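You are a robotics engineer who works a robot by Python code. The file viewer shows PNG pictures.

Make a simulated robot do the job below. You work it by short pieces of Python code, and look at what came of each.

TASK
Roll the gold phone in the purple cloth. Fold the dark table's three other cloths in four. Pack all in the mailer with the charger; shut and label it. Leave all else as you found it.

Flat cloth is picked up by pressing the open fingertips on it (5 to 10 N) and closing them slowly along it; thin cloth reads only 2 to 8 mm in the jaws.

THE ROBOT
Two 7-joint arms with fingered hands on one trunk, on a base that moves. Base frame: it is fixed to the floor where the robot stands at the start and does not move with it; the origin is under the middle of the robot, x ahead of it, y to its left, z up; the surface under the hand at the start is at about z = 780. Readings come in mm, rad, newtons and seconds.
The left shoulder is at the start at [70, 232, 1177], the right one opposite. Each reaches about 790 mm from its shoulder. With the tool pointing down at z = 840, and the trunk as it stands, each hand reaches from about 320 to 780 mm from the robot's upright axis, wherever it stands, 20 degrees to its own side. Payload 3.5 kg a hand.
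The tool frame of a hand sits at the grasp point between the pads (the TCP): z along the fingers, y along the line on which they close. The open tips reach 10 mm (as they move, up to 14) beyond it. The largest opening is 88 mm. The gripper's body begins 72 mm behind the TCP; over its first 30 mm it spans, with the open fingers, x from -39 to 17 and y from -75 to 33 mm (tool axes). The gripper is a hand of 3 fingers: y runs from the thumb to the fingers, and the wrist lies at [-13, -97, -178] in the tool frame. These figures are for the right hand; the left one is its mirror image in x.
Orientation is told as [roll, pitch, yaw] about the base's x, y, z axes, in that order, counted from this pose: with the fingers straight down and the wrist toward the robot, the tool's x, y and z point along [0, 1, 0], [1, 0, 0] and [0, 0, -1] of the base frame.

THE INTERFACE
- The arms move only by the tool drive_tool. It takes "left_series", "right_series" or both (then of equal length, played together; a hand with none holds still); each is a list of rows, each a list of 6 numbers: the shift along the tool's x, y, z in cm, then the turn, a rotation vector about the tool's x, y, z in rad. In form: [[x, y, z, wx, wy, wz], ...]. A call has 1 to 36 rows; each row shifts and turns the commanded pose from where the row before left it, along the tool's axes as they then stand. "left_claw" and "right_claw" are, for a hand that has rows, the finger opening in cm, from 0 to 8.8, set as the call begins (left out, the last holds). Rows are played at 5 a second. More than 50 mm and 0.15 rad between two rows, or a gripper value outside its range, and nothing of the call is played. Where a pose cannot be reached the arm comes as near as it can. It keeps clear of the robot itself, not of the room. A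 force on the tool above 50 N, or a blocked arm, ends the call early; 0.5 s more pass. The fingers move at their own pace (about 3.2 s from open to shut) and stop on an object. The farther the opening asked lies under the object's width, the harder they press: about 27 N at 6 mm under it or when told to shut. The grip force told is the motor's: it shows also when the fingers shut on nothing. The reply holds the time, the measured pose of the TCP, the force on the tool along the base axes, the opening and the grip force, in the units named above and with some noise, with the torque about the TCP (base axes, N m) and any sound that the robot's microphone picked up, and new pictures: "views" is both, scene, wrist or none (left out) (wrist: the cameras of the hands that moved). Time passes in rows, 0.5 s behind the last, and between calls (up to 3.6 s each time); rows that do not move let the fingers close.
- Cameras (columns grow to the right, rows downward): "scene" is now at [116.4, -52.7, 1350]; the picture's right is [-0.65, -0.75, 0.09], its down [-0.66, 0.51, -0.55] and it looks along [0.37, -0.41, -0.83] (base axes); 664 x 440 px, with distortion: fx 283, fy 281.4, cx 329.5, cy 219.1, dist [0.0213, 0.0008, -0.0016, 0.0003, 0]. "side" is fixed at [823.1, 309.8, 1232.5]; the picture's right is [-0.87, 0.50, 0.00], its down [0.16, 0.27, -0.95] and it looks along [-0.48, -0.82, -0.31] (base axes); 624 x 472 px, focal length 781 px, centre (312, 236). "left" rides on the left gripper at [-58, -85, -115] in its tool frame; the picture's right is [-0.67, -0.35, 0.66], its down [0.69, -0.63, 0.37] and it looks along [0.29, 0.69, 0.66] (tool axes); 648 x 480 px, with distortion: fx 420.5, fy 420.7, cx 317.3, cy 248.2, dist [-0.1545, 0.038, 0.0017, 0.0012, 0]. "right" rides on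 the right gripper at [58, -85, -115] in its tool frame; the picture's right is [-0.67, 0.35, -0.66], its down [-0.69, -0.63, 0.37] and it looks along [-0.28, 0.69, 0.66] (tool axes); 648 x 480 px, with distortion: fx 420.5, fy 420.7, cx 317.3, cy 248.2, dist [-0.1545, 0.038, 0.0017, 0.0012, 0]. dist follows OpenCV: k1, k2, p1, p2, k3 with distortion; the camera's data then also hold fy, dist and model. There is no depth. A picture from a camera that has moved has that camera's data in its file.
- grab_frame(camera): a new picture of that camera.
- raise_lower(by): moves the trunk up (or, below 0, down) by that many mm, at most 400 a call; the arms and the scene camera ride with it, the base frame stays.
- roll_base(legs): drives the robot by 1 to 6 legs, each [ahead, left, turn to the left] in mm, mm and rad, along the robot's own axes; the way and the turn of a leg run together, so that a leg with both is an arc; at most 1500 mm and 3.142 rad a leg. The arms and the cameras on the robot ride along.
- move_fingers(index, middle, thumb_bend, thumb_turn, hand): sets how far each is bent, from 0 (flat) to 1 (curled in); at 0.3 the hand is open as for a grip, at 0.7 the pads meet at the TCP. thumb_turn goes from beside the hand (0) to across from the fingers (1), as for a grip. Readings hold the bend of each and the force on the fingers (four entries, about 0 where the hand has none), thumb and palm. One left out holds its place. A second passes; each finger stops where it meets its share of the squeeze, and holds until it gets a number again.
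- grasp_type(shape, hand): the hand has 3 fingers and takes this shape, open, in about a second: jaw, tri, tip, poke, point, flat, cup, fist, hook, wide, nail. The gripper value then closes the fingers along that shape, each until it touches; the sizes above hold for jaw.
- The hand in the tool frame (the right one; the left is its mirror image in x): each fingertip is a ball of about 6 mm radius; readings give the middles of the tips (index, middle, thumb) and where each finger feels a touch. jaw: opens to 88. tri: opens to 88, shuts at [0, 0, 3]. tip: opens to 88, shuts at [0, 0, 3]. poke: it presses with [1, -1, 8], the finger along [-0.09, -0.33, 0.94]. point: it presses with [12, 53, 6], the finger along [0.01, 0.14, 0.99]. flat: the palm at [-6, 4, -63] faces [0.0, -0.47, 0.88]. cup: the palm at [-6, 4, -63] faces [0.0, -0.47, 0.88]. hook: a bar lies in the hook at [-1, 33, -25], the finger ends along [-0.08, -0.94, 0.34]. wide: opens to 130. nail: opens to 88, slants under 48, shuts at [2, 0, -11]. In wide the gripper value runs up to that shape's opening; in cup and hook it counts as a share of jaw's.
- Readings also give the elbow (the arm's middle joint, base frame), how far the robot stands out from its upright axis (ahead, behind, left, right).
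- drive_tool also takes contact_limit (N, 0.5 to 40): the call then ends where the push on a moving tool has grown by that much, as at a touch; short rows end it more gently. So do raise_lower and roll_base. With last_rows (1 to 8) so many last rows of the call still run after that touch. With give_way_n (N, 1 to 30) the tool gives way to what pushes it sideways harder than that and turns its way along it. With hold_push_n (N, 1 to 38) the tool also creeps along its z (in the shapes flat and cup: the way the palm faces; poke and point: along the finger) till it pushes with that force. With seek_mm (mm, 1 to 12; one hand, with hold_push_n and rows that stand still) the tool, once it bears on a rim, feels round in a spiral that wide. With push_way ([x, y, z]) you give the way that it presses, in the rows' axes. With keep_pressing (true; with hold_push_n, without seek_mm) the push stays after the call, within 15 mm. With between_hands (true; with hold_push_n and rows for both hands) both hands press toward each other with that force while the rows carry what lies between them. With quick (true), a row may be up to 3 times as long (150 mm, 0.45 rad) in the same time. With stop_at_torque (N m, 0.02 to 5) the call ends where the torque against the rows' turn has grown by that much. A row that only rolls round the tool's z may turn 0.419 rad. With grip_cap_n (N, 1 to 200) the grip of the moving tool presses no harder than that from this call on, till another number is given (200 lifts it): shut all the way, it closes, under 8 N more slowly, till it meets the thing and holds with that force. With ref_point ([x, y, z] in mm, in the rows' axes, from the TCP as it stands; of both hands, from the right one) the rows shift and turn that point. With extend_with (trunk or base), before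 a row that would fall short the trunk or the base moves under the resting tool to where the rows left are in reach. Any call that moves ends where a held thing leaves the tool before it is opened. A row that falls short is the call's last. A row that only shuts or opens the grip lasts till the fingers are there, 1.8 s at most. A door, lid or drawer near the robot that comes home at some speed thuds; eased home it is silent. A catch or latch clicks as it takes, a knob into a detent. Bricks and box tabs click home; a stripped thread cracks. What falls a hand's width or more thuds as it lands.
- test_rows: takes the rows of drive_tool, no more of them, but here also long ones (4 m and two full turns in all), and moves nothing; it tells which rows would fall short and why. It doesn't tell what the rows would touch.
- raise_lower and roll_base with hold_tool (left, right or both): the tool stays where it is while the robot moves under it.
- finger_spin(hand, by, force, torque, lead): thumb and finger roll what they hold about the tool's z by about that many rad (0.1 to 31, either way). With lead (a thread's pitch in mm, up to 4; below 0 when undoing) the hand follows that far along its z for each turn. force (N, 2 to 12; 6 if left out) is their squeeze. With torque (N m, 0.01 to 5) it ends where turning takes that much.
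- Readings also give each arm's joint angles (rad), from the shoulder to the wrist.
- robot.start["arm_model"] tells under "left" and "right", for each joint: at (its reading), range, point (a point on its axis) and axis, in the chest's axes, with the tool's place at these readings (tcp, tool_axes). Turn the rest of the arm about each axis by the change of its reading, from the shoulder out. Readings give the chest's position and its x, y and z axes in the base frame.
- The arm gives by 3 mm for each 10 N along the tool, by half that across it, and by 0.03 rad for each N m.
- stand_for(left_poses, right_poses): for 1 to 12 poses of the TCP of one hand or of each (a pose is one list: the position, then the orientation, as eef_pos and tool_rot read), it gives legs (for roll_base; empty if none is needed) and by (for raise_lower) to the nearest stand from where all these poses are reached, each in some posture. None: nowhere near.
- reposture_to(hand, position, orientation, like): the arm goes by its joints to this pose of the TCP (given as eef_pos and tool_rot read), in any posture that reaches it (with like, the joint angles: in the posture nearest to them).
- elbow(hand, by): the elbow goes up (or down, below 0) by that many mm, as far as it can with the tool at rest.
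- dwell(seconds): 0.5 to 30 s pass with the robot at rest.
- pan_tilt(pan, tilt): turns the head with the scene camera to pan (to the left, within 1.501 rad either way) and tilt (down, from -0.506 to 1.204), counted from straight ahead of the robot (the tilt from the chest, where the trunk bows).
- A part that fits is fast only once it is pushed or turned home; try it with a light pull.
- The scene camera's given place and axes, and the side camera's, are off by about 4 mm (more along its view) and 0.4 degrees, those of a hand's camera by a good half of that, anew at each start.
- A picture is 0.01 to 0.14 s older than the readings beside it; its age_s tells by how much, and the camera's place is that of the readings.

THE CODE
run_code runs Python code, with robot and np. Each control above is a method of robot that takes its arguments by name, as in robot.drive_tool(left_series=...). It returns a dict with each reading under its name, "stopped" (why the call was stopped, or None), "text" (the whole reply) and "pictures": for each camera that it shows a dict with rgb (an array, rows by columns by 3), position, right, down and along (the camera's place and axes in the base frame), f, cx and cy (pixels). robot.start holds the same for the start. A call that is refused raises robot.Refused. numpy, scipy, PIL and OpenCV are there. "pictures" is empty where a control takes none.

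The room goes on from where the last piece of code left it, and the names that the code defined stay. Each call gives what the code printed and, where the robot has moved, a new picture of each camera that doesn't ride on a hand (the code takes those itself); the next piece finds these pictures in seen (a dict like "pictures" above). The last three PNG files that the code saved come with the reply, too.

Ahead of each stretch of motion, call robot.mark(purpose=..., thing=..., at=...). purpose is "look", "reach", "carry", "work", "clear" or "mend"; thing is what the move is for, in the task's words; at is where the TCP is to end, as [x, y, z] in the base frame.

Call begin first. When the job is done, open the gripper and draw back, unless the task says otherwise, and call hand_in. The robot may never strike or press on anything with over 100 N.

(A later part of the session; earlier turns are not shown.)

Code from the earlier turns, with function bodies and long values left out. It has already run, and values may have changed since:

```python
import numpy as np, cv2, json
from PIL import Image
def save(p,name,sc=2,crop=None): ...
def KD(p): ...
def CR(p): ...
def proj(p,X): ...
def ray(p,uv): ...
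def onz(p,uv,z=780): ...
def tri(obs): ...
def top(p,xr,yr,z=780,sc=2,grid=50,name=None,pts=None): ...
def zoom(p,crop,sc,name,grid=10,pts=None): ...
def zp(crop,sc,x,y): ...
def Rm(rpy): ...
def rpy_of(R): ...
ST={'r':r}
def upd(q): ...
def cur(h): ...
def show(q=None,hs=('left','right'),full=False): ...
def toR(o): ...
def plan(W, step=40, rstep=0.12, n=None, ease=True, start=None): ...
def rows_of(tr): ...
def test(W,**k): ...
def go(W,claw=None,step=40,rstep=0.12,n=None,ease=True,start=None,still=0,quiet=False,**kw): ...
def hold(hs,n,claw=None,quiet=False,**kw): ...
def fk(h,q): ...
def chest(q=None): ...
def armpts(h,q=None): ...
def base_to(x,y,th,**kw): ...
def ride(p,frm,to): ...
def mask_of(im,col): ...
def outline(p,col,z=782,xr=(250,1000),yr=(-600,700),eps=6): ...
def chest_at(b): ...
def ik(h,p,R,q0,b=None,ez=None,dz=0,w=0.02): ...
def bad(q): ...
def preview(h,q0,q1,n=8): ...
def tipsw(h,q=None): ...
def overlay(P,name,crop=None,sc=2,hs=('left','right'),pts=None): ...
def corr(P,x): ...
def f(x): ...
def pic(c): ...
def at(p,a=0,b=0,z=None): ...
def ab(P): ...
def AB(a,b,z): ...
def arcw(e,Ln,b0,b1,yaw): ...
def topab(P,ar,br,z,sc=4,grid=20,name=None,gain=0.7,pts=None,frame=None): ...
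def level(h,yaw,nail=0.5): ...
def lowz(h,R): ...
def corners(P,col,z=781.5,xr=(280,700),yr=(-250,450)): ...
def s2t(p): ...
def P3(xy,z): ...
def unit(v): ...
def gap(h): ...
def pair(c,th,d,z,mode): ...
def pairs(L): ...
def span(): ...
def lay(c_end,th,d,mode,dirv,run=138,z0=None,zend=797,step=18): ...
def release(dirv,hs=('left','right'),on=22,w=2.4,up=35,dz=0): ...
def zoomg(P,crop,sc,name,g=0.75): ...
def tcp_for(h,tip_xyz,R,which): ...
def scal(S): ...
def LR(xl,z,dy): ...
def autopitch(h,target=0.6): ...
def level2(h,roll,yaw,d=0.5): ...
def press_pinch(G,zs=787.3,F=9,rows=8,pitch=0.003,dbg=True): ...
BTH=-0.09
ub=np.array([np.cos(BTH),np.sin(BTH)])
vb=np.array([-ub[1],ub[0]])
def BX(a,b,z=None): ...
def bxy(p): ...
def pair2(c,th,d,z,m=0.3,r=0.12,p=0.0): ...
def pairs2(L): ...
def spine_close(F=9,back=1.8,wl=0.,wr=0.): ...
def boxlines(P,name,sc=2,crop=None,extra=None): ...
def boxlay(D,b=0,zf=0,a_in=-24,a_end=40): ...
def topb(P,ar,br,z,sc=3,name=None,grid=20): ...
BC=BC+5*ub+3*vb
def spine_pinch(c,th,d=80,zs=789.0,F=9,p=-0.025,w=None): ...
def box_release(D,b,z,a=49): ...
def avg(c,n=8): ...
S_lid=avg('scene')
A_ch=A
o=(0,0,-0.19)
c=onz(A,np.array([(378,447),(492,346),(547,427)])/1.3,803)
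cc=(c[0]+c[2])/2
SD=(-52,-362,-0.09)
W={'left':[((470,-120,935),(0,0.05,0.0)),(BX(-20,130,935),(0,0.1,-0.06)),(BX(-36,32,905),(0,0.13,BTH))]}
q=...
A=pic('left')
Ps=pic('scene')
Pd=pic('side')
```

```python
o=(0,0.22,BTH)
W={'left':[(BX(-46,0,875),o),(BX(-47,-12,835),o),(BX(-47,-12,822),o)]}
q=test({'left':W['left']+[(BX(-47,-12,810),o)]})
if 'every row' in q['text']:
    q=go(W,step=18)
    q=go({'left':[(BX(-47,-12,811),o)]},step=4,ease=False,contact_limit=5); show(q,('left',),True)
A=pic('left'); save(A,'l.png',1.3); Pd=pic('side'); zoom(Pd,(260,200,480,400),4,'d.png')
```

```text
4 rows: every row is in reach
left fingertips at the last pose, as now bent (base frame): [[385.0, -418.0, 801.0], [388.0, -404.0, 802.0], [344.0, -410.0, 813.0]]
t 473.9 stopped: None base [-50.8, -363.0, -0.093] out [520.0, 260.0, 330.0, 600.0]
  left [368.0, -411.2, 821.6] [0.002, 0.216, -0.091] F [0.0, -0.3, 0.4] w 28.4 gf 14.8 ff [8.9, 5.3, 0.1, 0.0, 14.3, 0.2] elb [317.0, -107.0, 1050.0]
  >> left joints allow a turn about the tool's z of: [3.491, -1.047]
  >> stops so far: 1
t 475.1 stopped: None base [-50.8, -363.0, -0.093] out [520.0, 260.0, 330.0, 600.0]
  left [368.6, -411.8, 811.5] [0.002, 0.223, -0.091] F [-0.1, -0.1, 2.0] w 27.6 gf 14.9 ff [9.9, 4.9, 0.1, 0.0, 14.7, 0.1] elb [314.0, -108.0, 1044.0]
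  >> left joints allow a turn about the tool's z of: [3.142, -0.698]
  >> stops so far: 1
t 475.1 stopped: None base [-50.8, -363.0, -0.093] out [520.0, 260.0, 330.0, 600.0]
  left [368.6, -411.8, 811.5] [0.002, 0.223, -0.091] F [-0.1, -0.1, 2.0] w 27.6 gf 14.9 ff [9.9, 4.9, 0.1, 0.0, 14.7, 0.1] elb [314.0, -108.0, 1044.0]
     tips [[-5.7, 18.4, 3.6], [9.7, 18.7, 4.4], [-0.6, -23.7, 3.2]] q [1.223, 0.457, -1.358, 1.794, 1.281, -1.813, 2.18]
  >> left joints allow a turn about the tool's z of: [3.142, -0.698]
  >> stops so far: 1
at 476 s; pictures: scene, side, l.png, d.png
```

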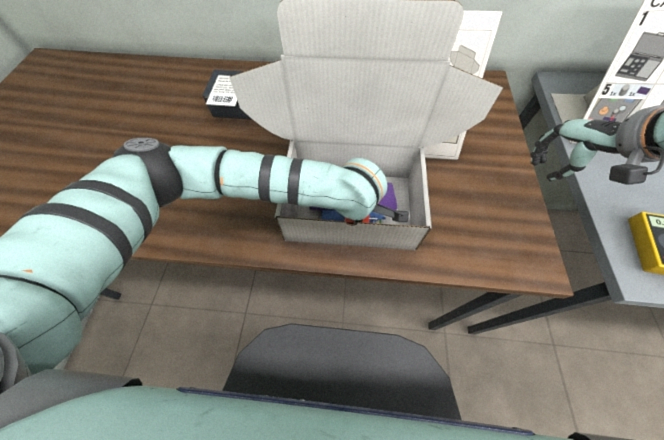

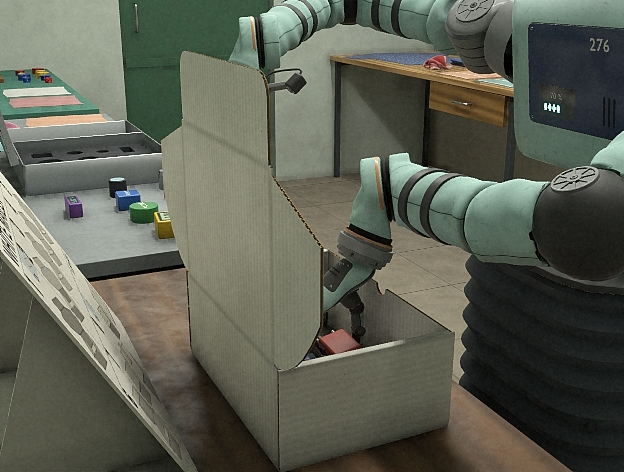

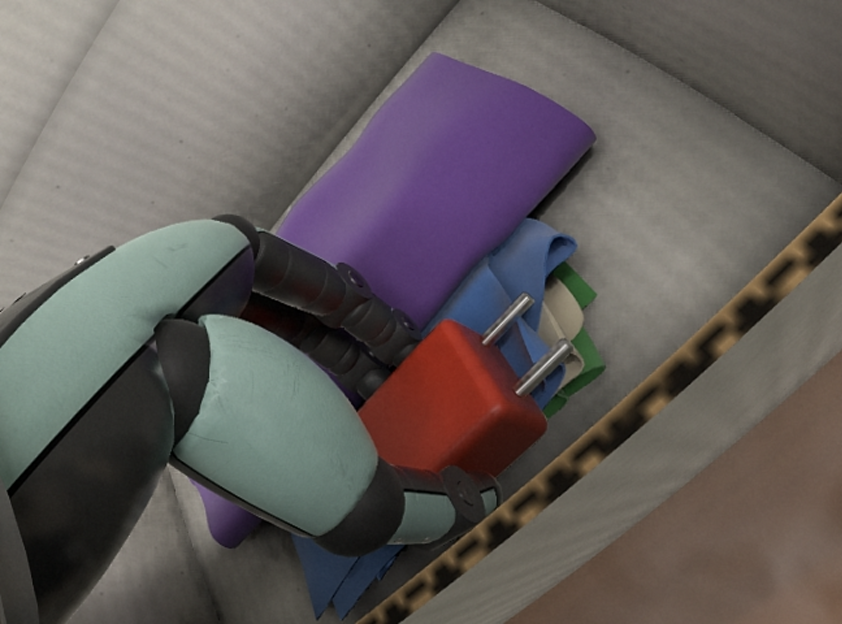

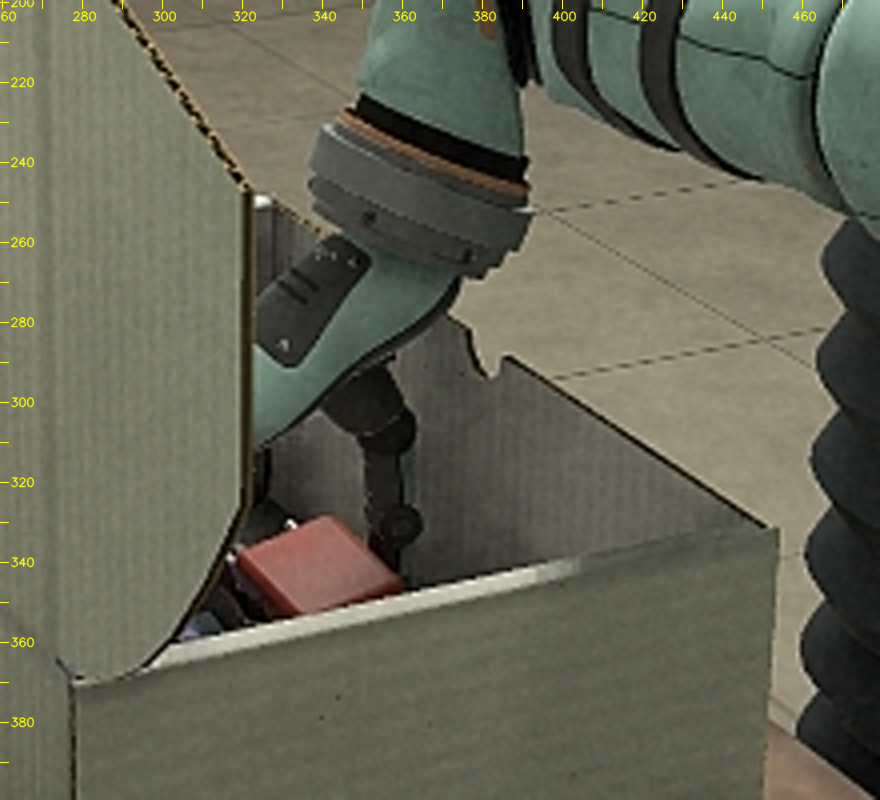

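```python
robot.mark(purpose='clear',thing='charger',at=list(BX(-30,30,935)))
pl,_=cur('left')
q=go({'left':[(pl+[0,0,1],None)]},n=3,ease=False,claw={'left':4.2},grip_cap_n=200,quiet=True)
W={'left':[(pl+[0,0,45],None),(BX(-35,20,930),(0,0.1,-0.2))]}
q=test(W)
if 'every row' in q['text']: q=go(W,step=30)
A=pic('left'); save(A,'l.png',1.5); Ps=pic('scene'); save(Ps,'s.png',5,(260,110,450,260))
```

```text
4 rows: every row is in reach
left fingertips at the last pose, as now bent (base frame): [[408.0, -391.0, 924.0], [411.0, -377.0, 924.0], [355.0, -375.0, 931.0]]
t 478.7 stopped: None base [-50.8, -363.0, -0.093] out [520.0, 260.0, 380.0, 600.0]
  left [383.0, -380.4, 929.7] [0.0, 0.101, -0.196] F [-1.0, 0.0, 1.1] w 42.2 gf 0.0 ff [0.0, 0.1, 0.0, 0.0, 0.0, 0.0] elb [330.0, -65.0, 1116.0]
  >> left joints allow a turn about the tool's z of: [2.793, -1.222]
  >> stops so far: 1
at 479 s; pictures: scene, side, l.png, s.png
```

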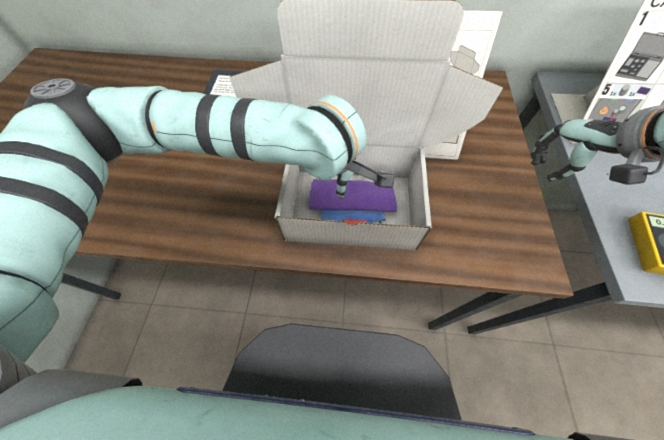

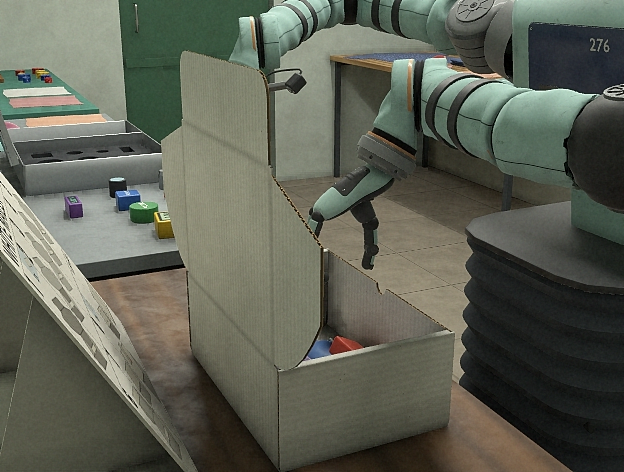

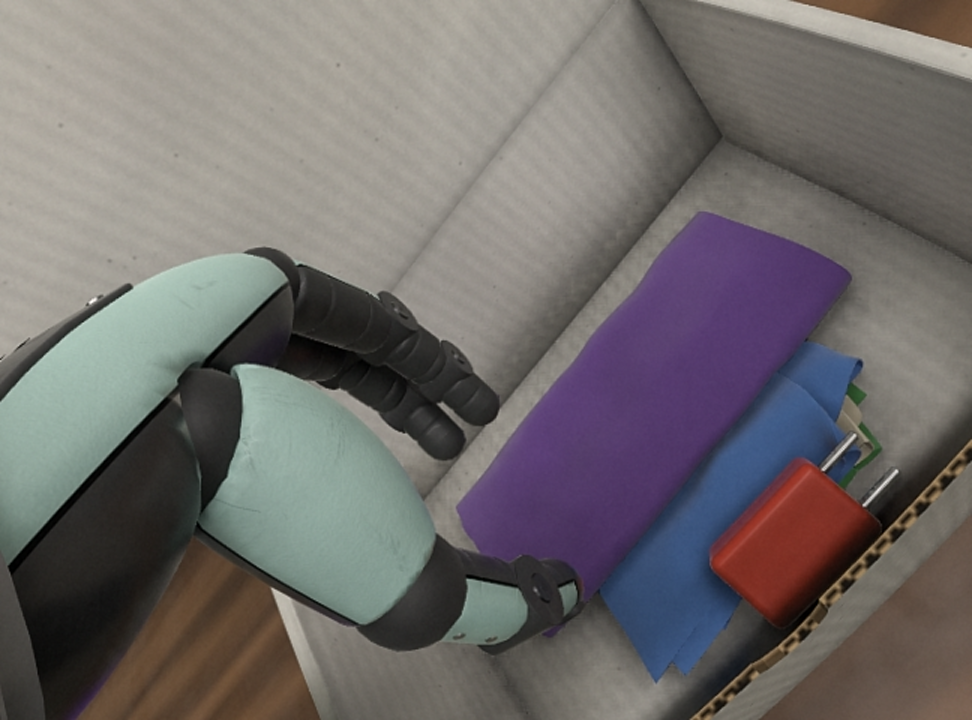

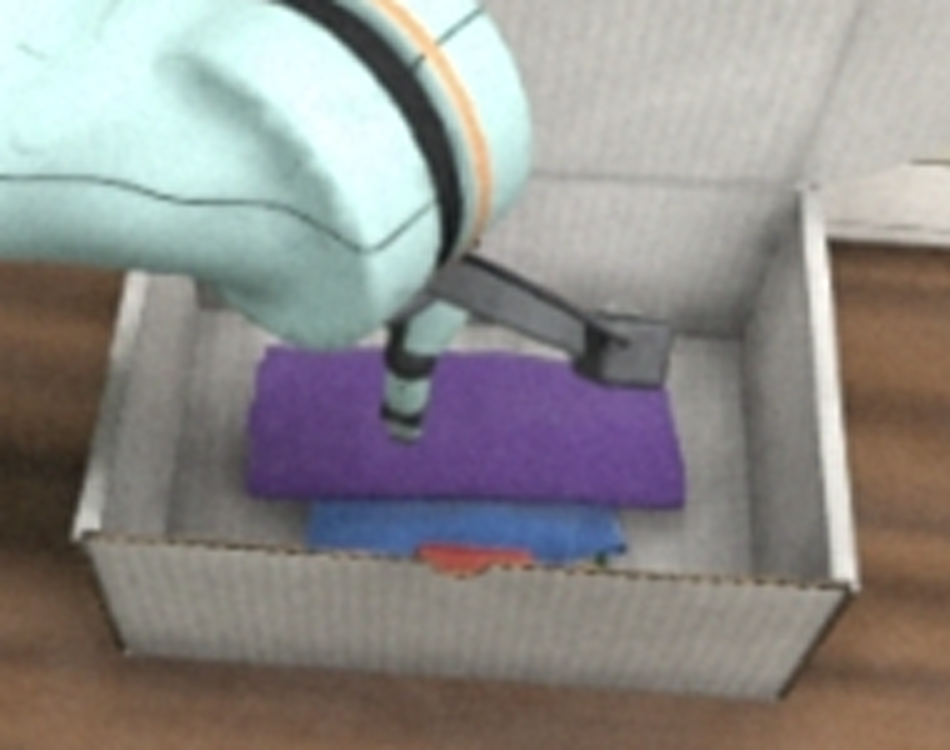

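```python
Pd=avg('side'); zoom(Pd,(310,325,380,365),14,'d.png')
for z in (803,810,817): print(z,[bxy(p).tolist() for p in onz(A,np.array([(782,627),(882,522),(802,458),(709,560),(900,468)])/1.5,z)])
print('rim',[bxy(p).tolist() for p in onz(A,np.array([(965,455),(880,545),(700,715)])/1.5,886)])
topb(A,(-110,20),(-100,100),808,5,'t.png',10)
```

```text
803 [[-82.5, 15.6], [-80.6, -35.3], [-45.0, -33.6], [-46.9, 18.9], [-72.4, -53.5]]
810 [[-83.4, 14.3], [-81.5, -35.2], [-47.0, -33.6], [-48.8, 17.5], [-73.6, -52.8]]
817 [[-84.3, 13.0], [-82.5, -35.1], [-49.0, -33.5], [-50.8, 16.1], [-74.8, -52.2]]
rim [[-94.8, -57.2], [-95.3, -29.6], [-95.9, 30.3]]
at 479 s; pictures: d.png, t.png
```

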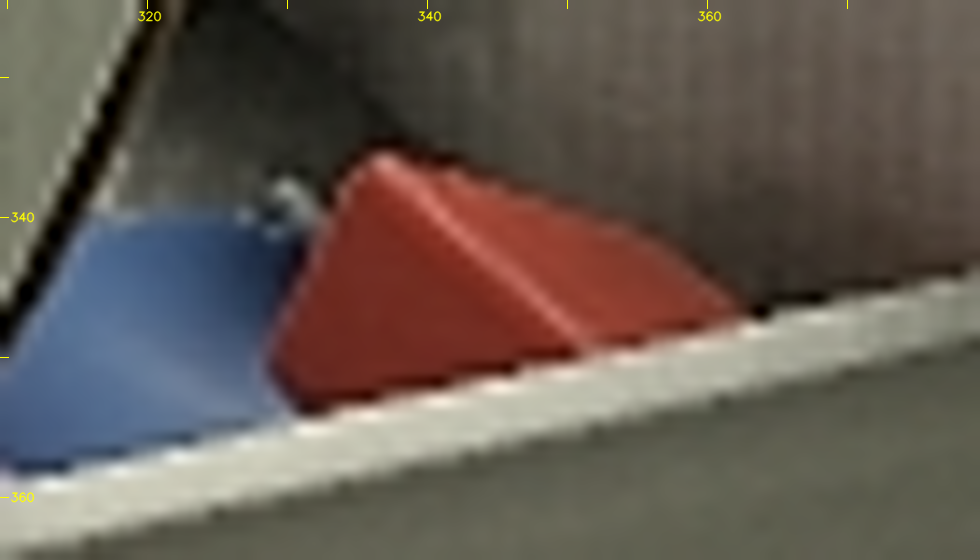

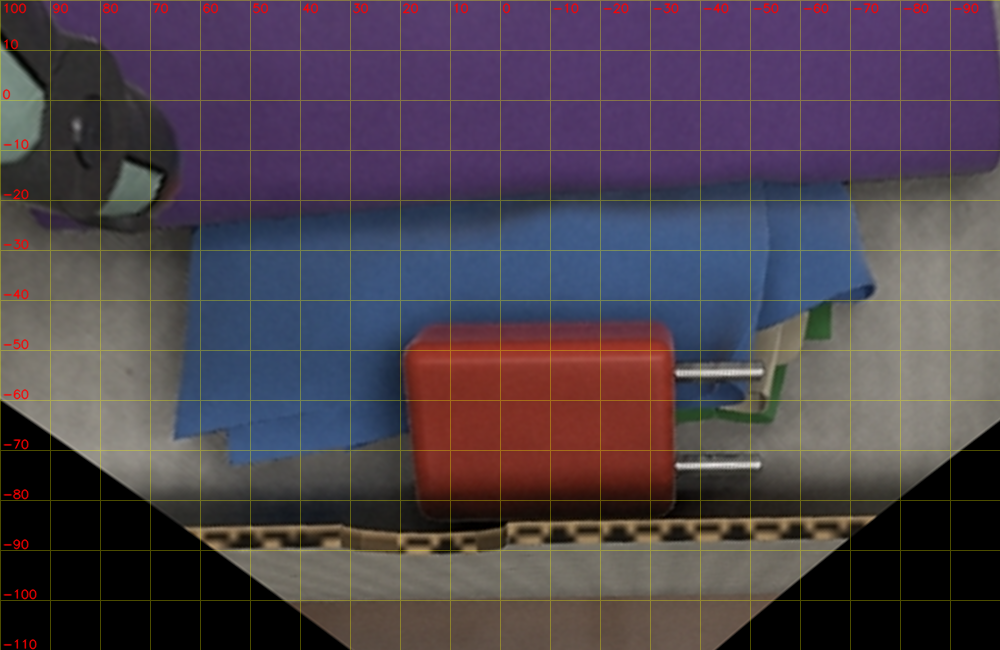

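```python
def plane_img(P,a0,br,zr,sc=2.5,name=None,grid=20):
    Zs=np.arange(zr[1],zr[0],-1/sc); B=np.arange(br[1],br[0],-1/sc); Bm,Zm=np.meshgrid(B,Zs)
    XY=BC+a0*ub+Bm.ravel()[:,None]*vb; X=np.c_[XY,Zm.ravel()]; uv=proj(P,X).astype(np.float32)
    im=np.ascontiguousarray(cv2.remap(P['rgb'],uv[:,0].reshape(Zm.shape),uv[:,1].reshape(Zm.shape),cv2.INTER_CUBIC)); ov=im.copy()
    for z in range(int(np.ceil(zr[0]/grid))*grid,int(zr[1])+1,grid):
        v=int(round((zr[1]-z)*sc)); cv2.line(ov,(0,v),(im.shape[1],v),(255,255,0),1)
    for b in range(int(np.ceil(br[0]/grid))*grid,int(br[1])+1,grid):
        u=int(round((br[1]-b)*sc)); cv2.line(ov,(u,0),(u,im.shape[0]),(255,255,0),1)
    im=cv2.addWeighted(ov,0.3,im,0.7,0)
    for z in range(int(np.ceil(zr[0]/grid))*grid,int(zr[1])+1,grid): cv2.putText(im,str(z),(2,int(round((zr[1]-z)*sc))-2),0,0.4,(255,0,0),1,cv2.LINE_AA)
    for b in range(int(np.ceil(br[0]/grid))*grid,int(br[1])+1,grid): cv2.putText(im,str(b),(int(round((br[1]-b)*sc))+2,12),0,0.4,(255,0,0),1,cv2.LINE_AA)
    if name: Image.fromarray(im).save(name)
    return im
Sc=scal(S_lid)
for nm,u1,u2 in [('Ltip top',(322,248),(375/2,268/2)),('Ltip bot',(322,324),(407/2,324/2)),('Lroot top',(273,177),(487/2,212/2)),('Rtip top',(162,143),(936/2,172/2)),('NL rim',(455,333),(552/2,539/2))]:
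    X,e=tri([(Pd,u1),(Sc,u2)]); print(nm,bxy(X),X[2],e)
plane_img(Sc,97,(-260,260),(860,1200),name='a.png'); plane_img(Pd,99,(-260,260),(860,1200),name='b.png')
```

```text
Ltip top [ 92.2 228.8] 1032.7 [0.3, 0.3]
Ltip bot [ 92.6 230.8] 968.7 [0.0, 0.0]
Lroot top [ 93.4 135.1] 1067.5 [1.2, 1.2]
Rtip top [ 100.5 -225.1] 1031.9 [0.6, 0.6]
NL rim [-96.6 146.4] 887.5 [2.6, 2.6]
at 479 s; pictures: a.png, b.png
```

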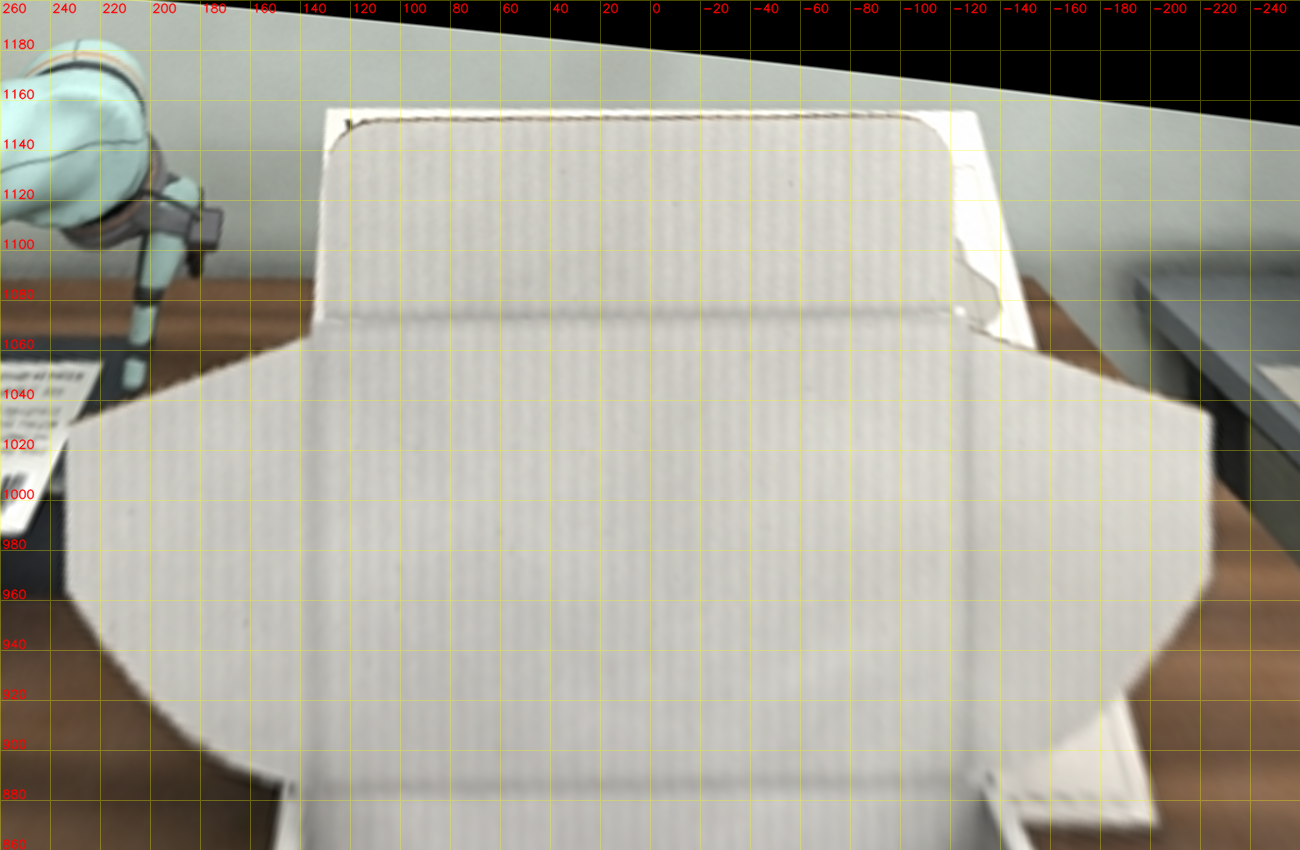

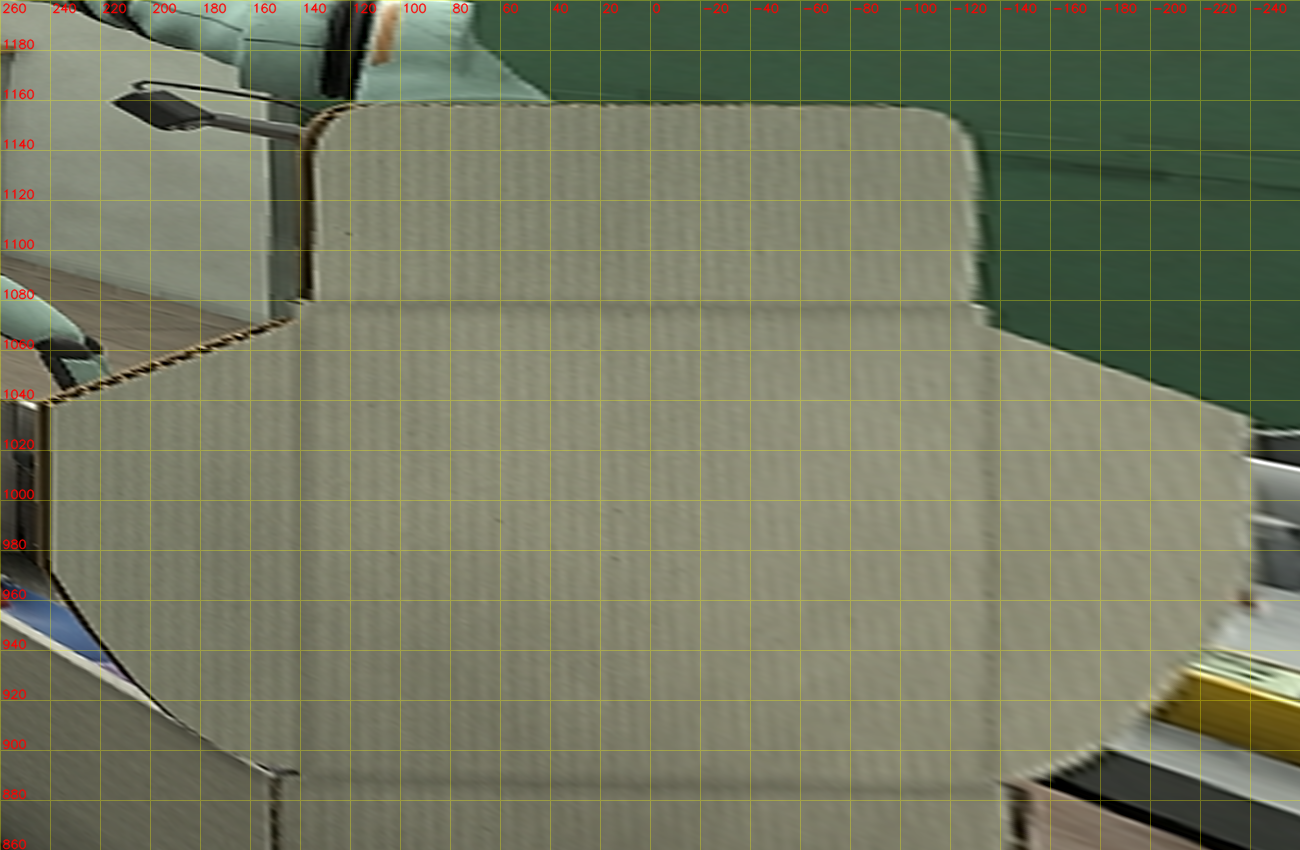

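```python
BTH=-0.077; ub=np.array([np.cos(BTH),np.sin(BTH)]); vb=np.array([-ub[1],ub[0]]); BC=BC+2*vb
SG={'left':1,'right':-1}
TIP={'left':np.array([-12,52.,0]),'right':np.array([12,52.,0])}
def fpose(h,a,b,z,pitch=-0.3,yaw=np.pi/2,roll=0):
    # fingertip at box coords (a, b toward that hand's side, z)
    R=Rm((SG[h]*roll,pitch,BTH-SG[h]*yaw)); return (BX(a,SG[h]*b,z)-R@TIP[h],R)
def wingpt(phi,r=60,off=8.5,ha=96.5,hb=131):
    p=np.radians(phi); return (ha-r*np.sin(p)+off*np.cos(p),hb+r*np.cos(p)+off*np.sin(p))
W={'left':[fpose('left',-20,120,950,0,0.7),fpose('left',40,245,945,-0.25,1.4),fpose('left',108,258,935),fpose('left',110,195,928)],
   'right':[fpose('right',20,310,960,-0.05,0.7),fpose('right',70,290,945,-0.25,1.35),fpose('right',108,258,935),fpose('right',110,195,928)]}
q=test(W)
for h in SG:
    for ph in (0,60,125):
        p,R=fpose(h,*wingpt(ph),928); print(h,ph,ik(h,p,R,ST['r'][h+'_joint angles']))
```

```text
18 rows: every row is in reach
left fingertips at the last pose, as now bent (base frame): [[550.0, -194.0, 918.0], [564.0, -195.0, 918.0], [559.0, -141.0, 902.0]]
right fingertips at the last pose, as now bent (base frame): [[516.0, -638.0, 915.0], [530.0, -639.0, 915.0], [518.0, -671.0, 904.0]]
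left 0 {'q': array([ 0.99,  0.56,  0.  ,  0.85,  2.18, -2.16, -0.7 ]), 'err': 0.0, 'rerr': 0.0, 'elb': array([ 290.,  -38., 1024.]), 'wr': array([ 575.,  -27., 1054.]), 'mg': np.float64(0.68), 'j': 5}
left 60 {'q': array([ 0.77,  0.47,  0.14,  1.3 ,  2.2 , -2.29, -0.4 ]), 'err': 0.0, 'rerr': 0.0, 'elb': array([245., -37., 963.]), 'wr': array([ 518.,  -46., 1054.]), 'mg': np.float64(0.57), 'j': 6}
left 125 {'q': array([ 0.76,  0.43, -0.02,  1.41,  2.09, -2.07, -0.4 ]), 'err': 0.0, 'rerr': 0.0, 'elb': array([243., -50., 955.]), 'wr': array([ 506., -110., 1054.]), 'mg': np.float64(0.77), 'j': 5}
right 0 {'q': array([ 1.1 ,  0.72, -0.52,  0.73,  2.51, -1.89, -0.93]), 'err': 0.0, 'rerr': 0.0, 'elb': array([ 231., -759., 1065.]), 'wr': array([ 516., -797., 1054.]), 'mg': np.float64(0.36), 'j': 5}
right 60 {'q': array([ 0.9 ,  0.89, -0.57,  1.24,  2.5 , -1.64, -0.83]), 'err': 0.0, 'rerr': 0.0, 'elb': array([ 177., -810., 1045.]), 'wr': array([ 462., -770., 1054.]), 'mg': np.float64(0.37), 'j': 5}
right 125 {'q': array([ 0.93,  0.84, -0.64,  1.36,  2.38, -1.48, -0.76]), 'err': 0.0, 'rerr': 0.0, 'elb': array([ 188., -795., 1038.]), 'wr': array([ 460., -705., 1054.]), 'mg': np.float64(0.48), 'j': 5}
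at 479 s; pictures: scene, side
```

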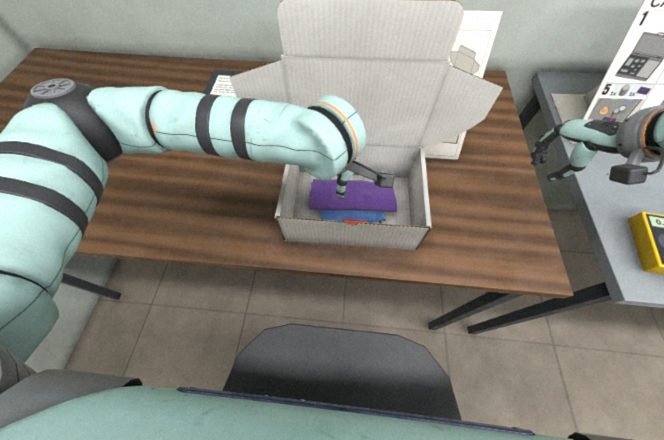

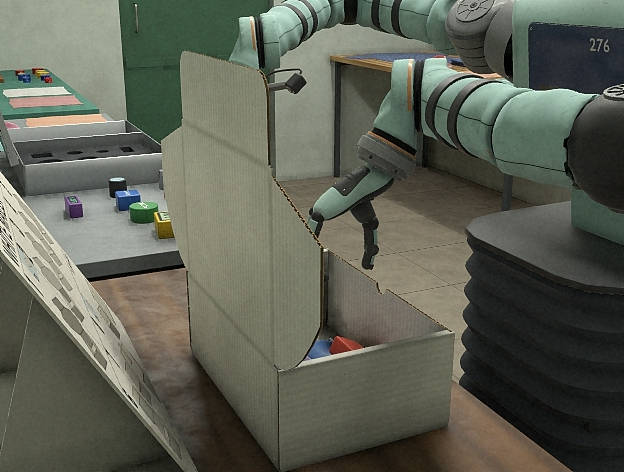

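```python
robot.mark(purpose='reach',thing="mailer lid's side wings",at=list(BX(110,195,928)))
q=upd(robot.grasp_type(shape='point',hand='left')); q=upd(robot.grasp_type(shape='point',hand='right'))
for h in SG: print(h,q[h+'_fingertips']); 
TIP={h:np.array([-SG[h]*abs(q[h+'_fingertips'][0][0]),q[h+'_fingertips'][0][1],q[h+'_fingertips'][0][2]]) for h in SG}; print(TIP)
W={'left':[fpose('left',-15,130,952,0,0.7),fpose('left',45,250,945,-0.25,1.4),fpose('left',110,256,935)],
   'right':[fpose('right',20,310,960,-0.05,0.7),fpose('right',70,290,945,-0.25,1.35),fpose('right',110,256,935)]}
q=test(W)
if 'every row' in q['text']: q=go(W)
Ps=pic('scene');Pl=pic('left');Pr=pic('right'); save(Pl,'l.png',1.3); save(Pr,'r.png',1.3); save(Ps,'s.png',2)
for h in SG: print(bxy(tipsw(h)[0]),tipsw(h)[0][2])
```

```text
left [[-12.4, 51.9, 0.3], [7.9, -6.0, -48.6], [-15.1, 25.9, -22.9]]
right [[11.4, 54.0, -1.2], [-7.9, -7.0, -43.6], [16.5, 27.2, -23.2]]
{'left': array([-12.4,  51.9,   0.3]), 'right': array([11.4, 54. , -1.2])}
16 rows: every row is in reach
left fingertips at the last pose, as now bent (base frame): [[546.0, -155.0, 935.0], [571.0, -87.0, 963.0], [545.0, -124.0, 949.0]]
right fingertips at the last pose, as now bent (base frame): [[507.0, -665.0, 935.0], [520.0, -737.0, 957.0], [499.0, -697.0, 948.0]]
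t 486.5 stopped: None base [-50.8, -363.0, -0.093] out [670.0, 260.0, 500.0, 500.0]
  left [561.2, -106.8, 918.8] [0.003, -0.302, -1.649] F [0.9, 1.7, 1.0] w 0.0 gf 0.0 ff [0.1, 0.1, 0.1, 0.0, 0.0, 0.0] elb [295.0, 7.0, 1085.0]
  right [515.4, -717.4, 917.5] [0.0, -0.302, 1.491] F [-1.3, -0.3, -1.4] w 80.6 gf 0.0 ff [0.1, 0.0, 0.1, 0.1, 0.0, 0.0] elb [259.0, -736.0, 1113.0]
  >> left joints allow a turn about the tool's z of: [0.0, -3.665]
  >> right joints allow a turn about the tool's z of: [0.0, 0.0]
  >> stops so far: 1
[109.2 255.8] 933.9146937332158
[ 111.7 -256. ] 932.7207021339286
at 486 s; pictures: scene, side, l.png, r.png, s.png
```

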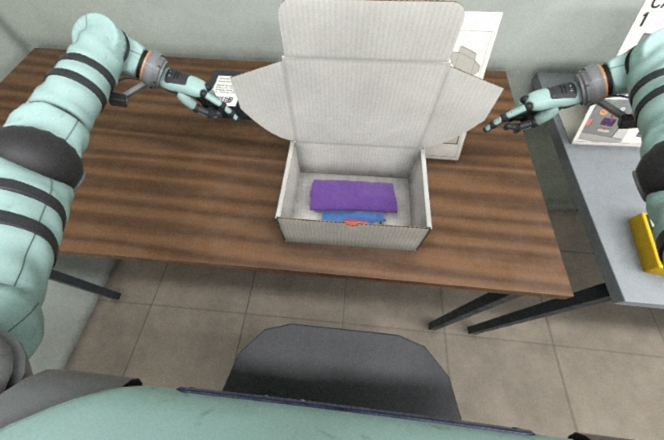

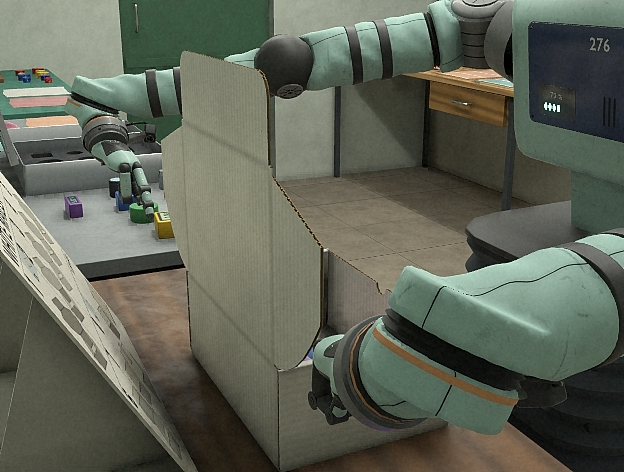

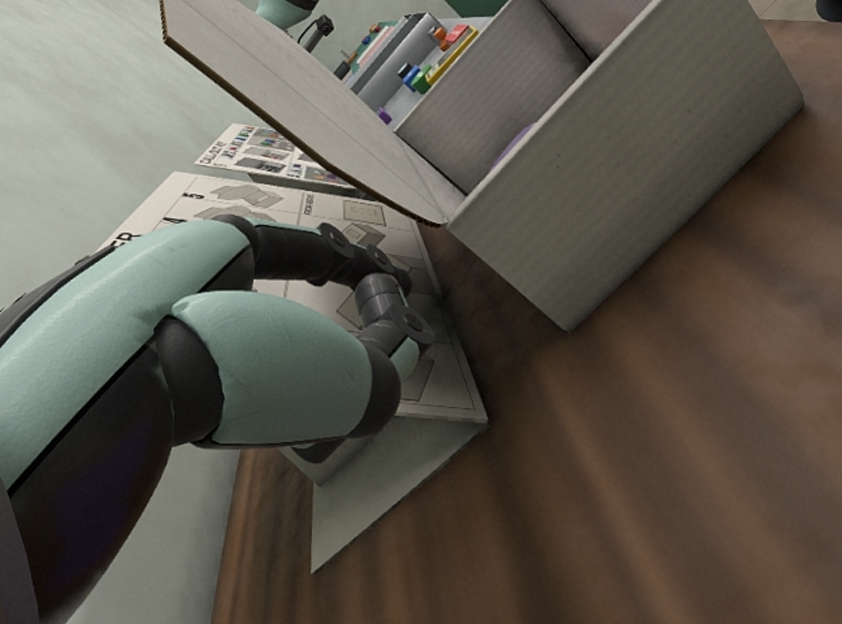

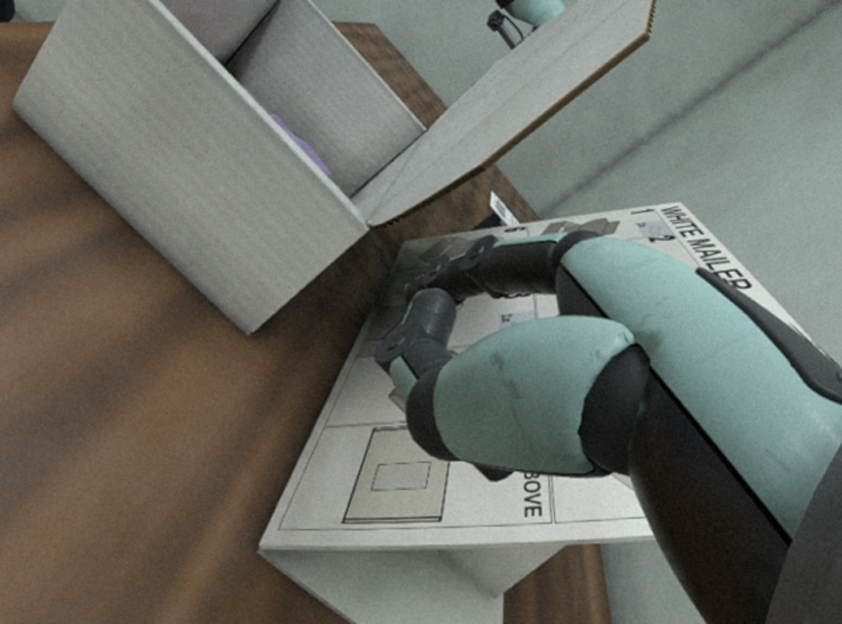

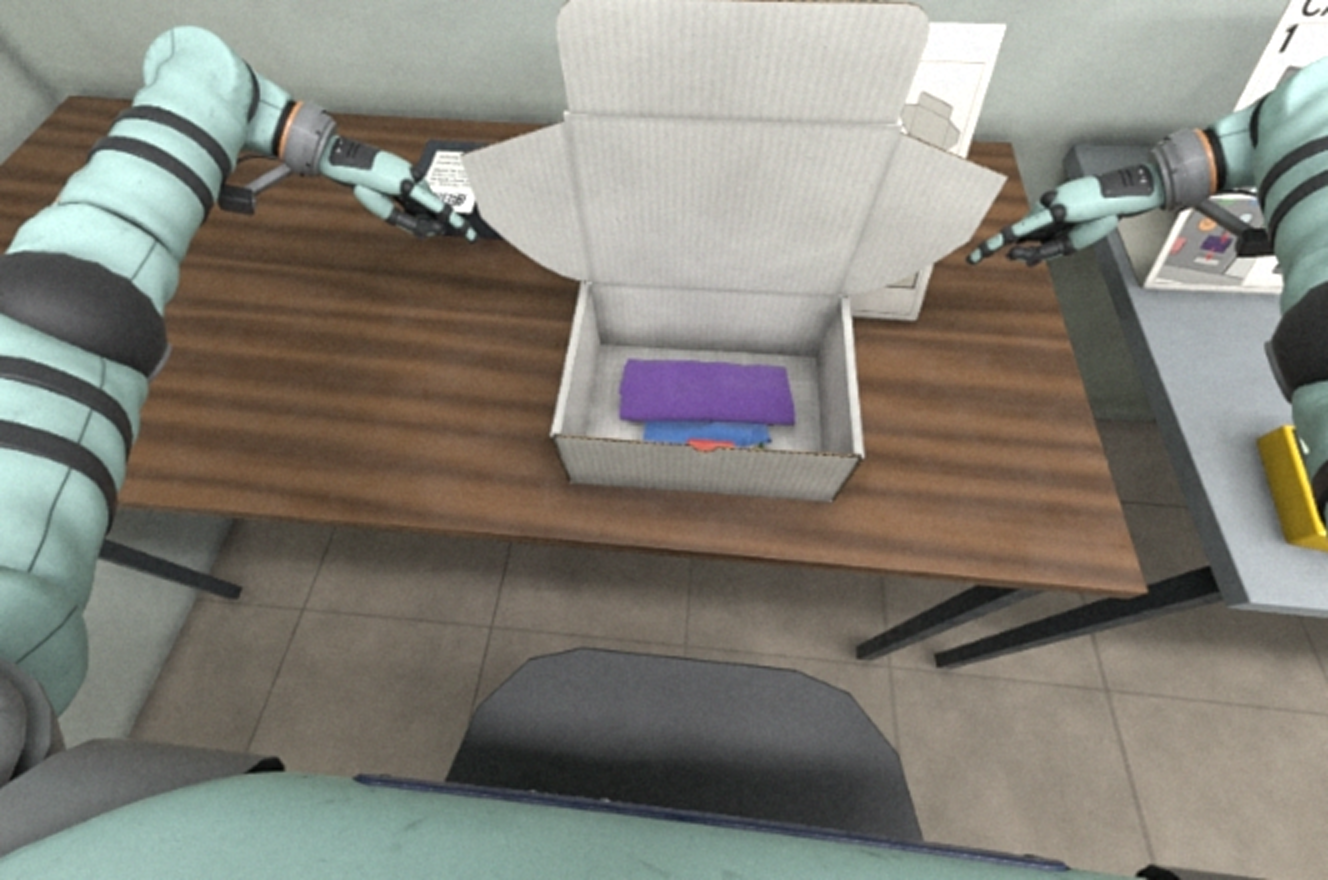

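```python
R_sheet=avg('right'); L_sheet=avg('left'); D0=avg('side',4); S0=avg('scene',4)
robot.mark(purpose='work',thing="mailer lid's side wings",at=list(BX(*wingpt(125),928)))
W={h:[fpose(h,115,228,930),fpose(h,113,196,928)]+[fpose(h,*wingpt(ph),928) for ph in (5,20,35)] for h in SG}
q=test(W,step=12)
if 'every row' in q['text']: q=go(W,step=12,still=2)
Ps=pic('scene');Pl=pic('left');Pr=pic('right'); save(Pl,'l.png',1.3); save(Pr,'r.png',1.3); save(Ps,'s.png',3,(170,0,560,270))
```

```text
11 rows: every row is in reach
left fingertips at the last pose, as now bent (base frame): [[501.0, -223.0, 929.0], [526.0, -155.0, 958.0], [500.0, -191.0, 943.0]]
right fingertips at the last pose, as now bent (base frame): [[469.0, -592.0, 927.0], [483.0, -664.0, 955.0], [463.0, -624.0, 940.0]]
t 490.1 stopped: None base [-50.8, -363.0, -0.093] out [630.0, 260.0, 490.0, 480.0]
  left [516.7, -174.6, 913.3] [0.0, -0.302, -1.649] F [2.2, 0.7, 0.1] w 0.0 gf 0.1 ff [0.3, 0.0, 0.0, 0.0, 0.0, 0.0] elb [257.0, 31.0, 1032.0]
  right [477.5, -643.3, 911.1] [0.004, -0.298, 1.494] F [1.2, -1.6, 0.2] w 0.0 gf 0.0 ff [1.0, 0.0, 0.0, 0.1, 0.0, 0.0] elb [189.0, -792.0, 1036.0]
  >> left joints allow a turn about the tool's z of: [0.873, -2.793]
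  >> right joints allow a turn about the tool's z of: [2.967, -0.873]
  >> stops so far: 1
at 490 s; pictures: scene, side, l.png, r.png, s.png
```

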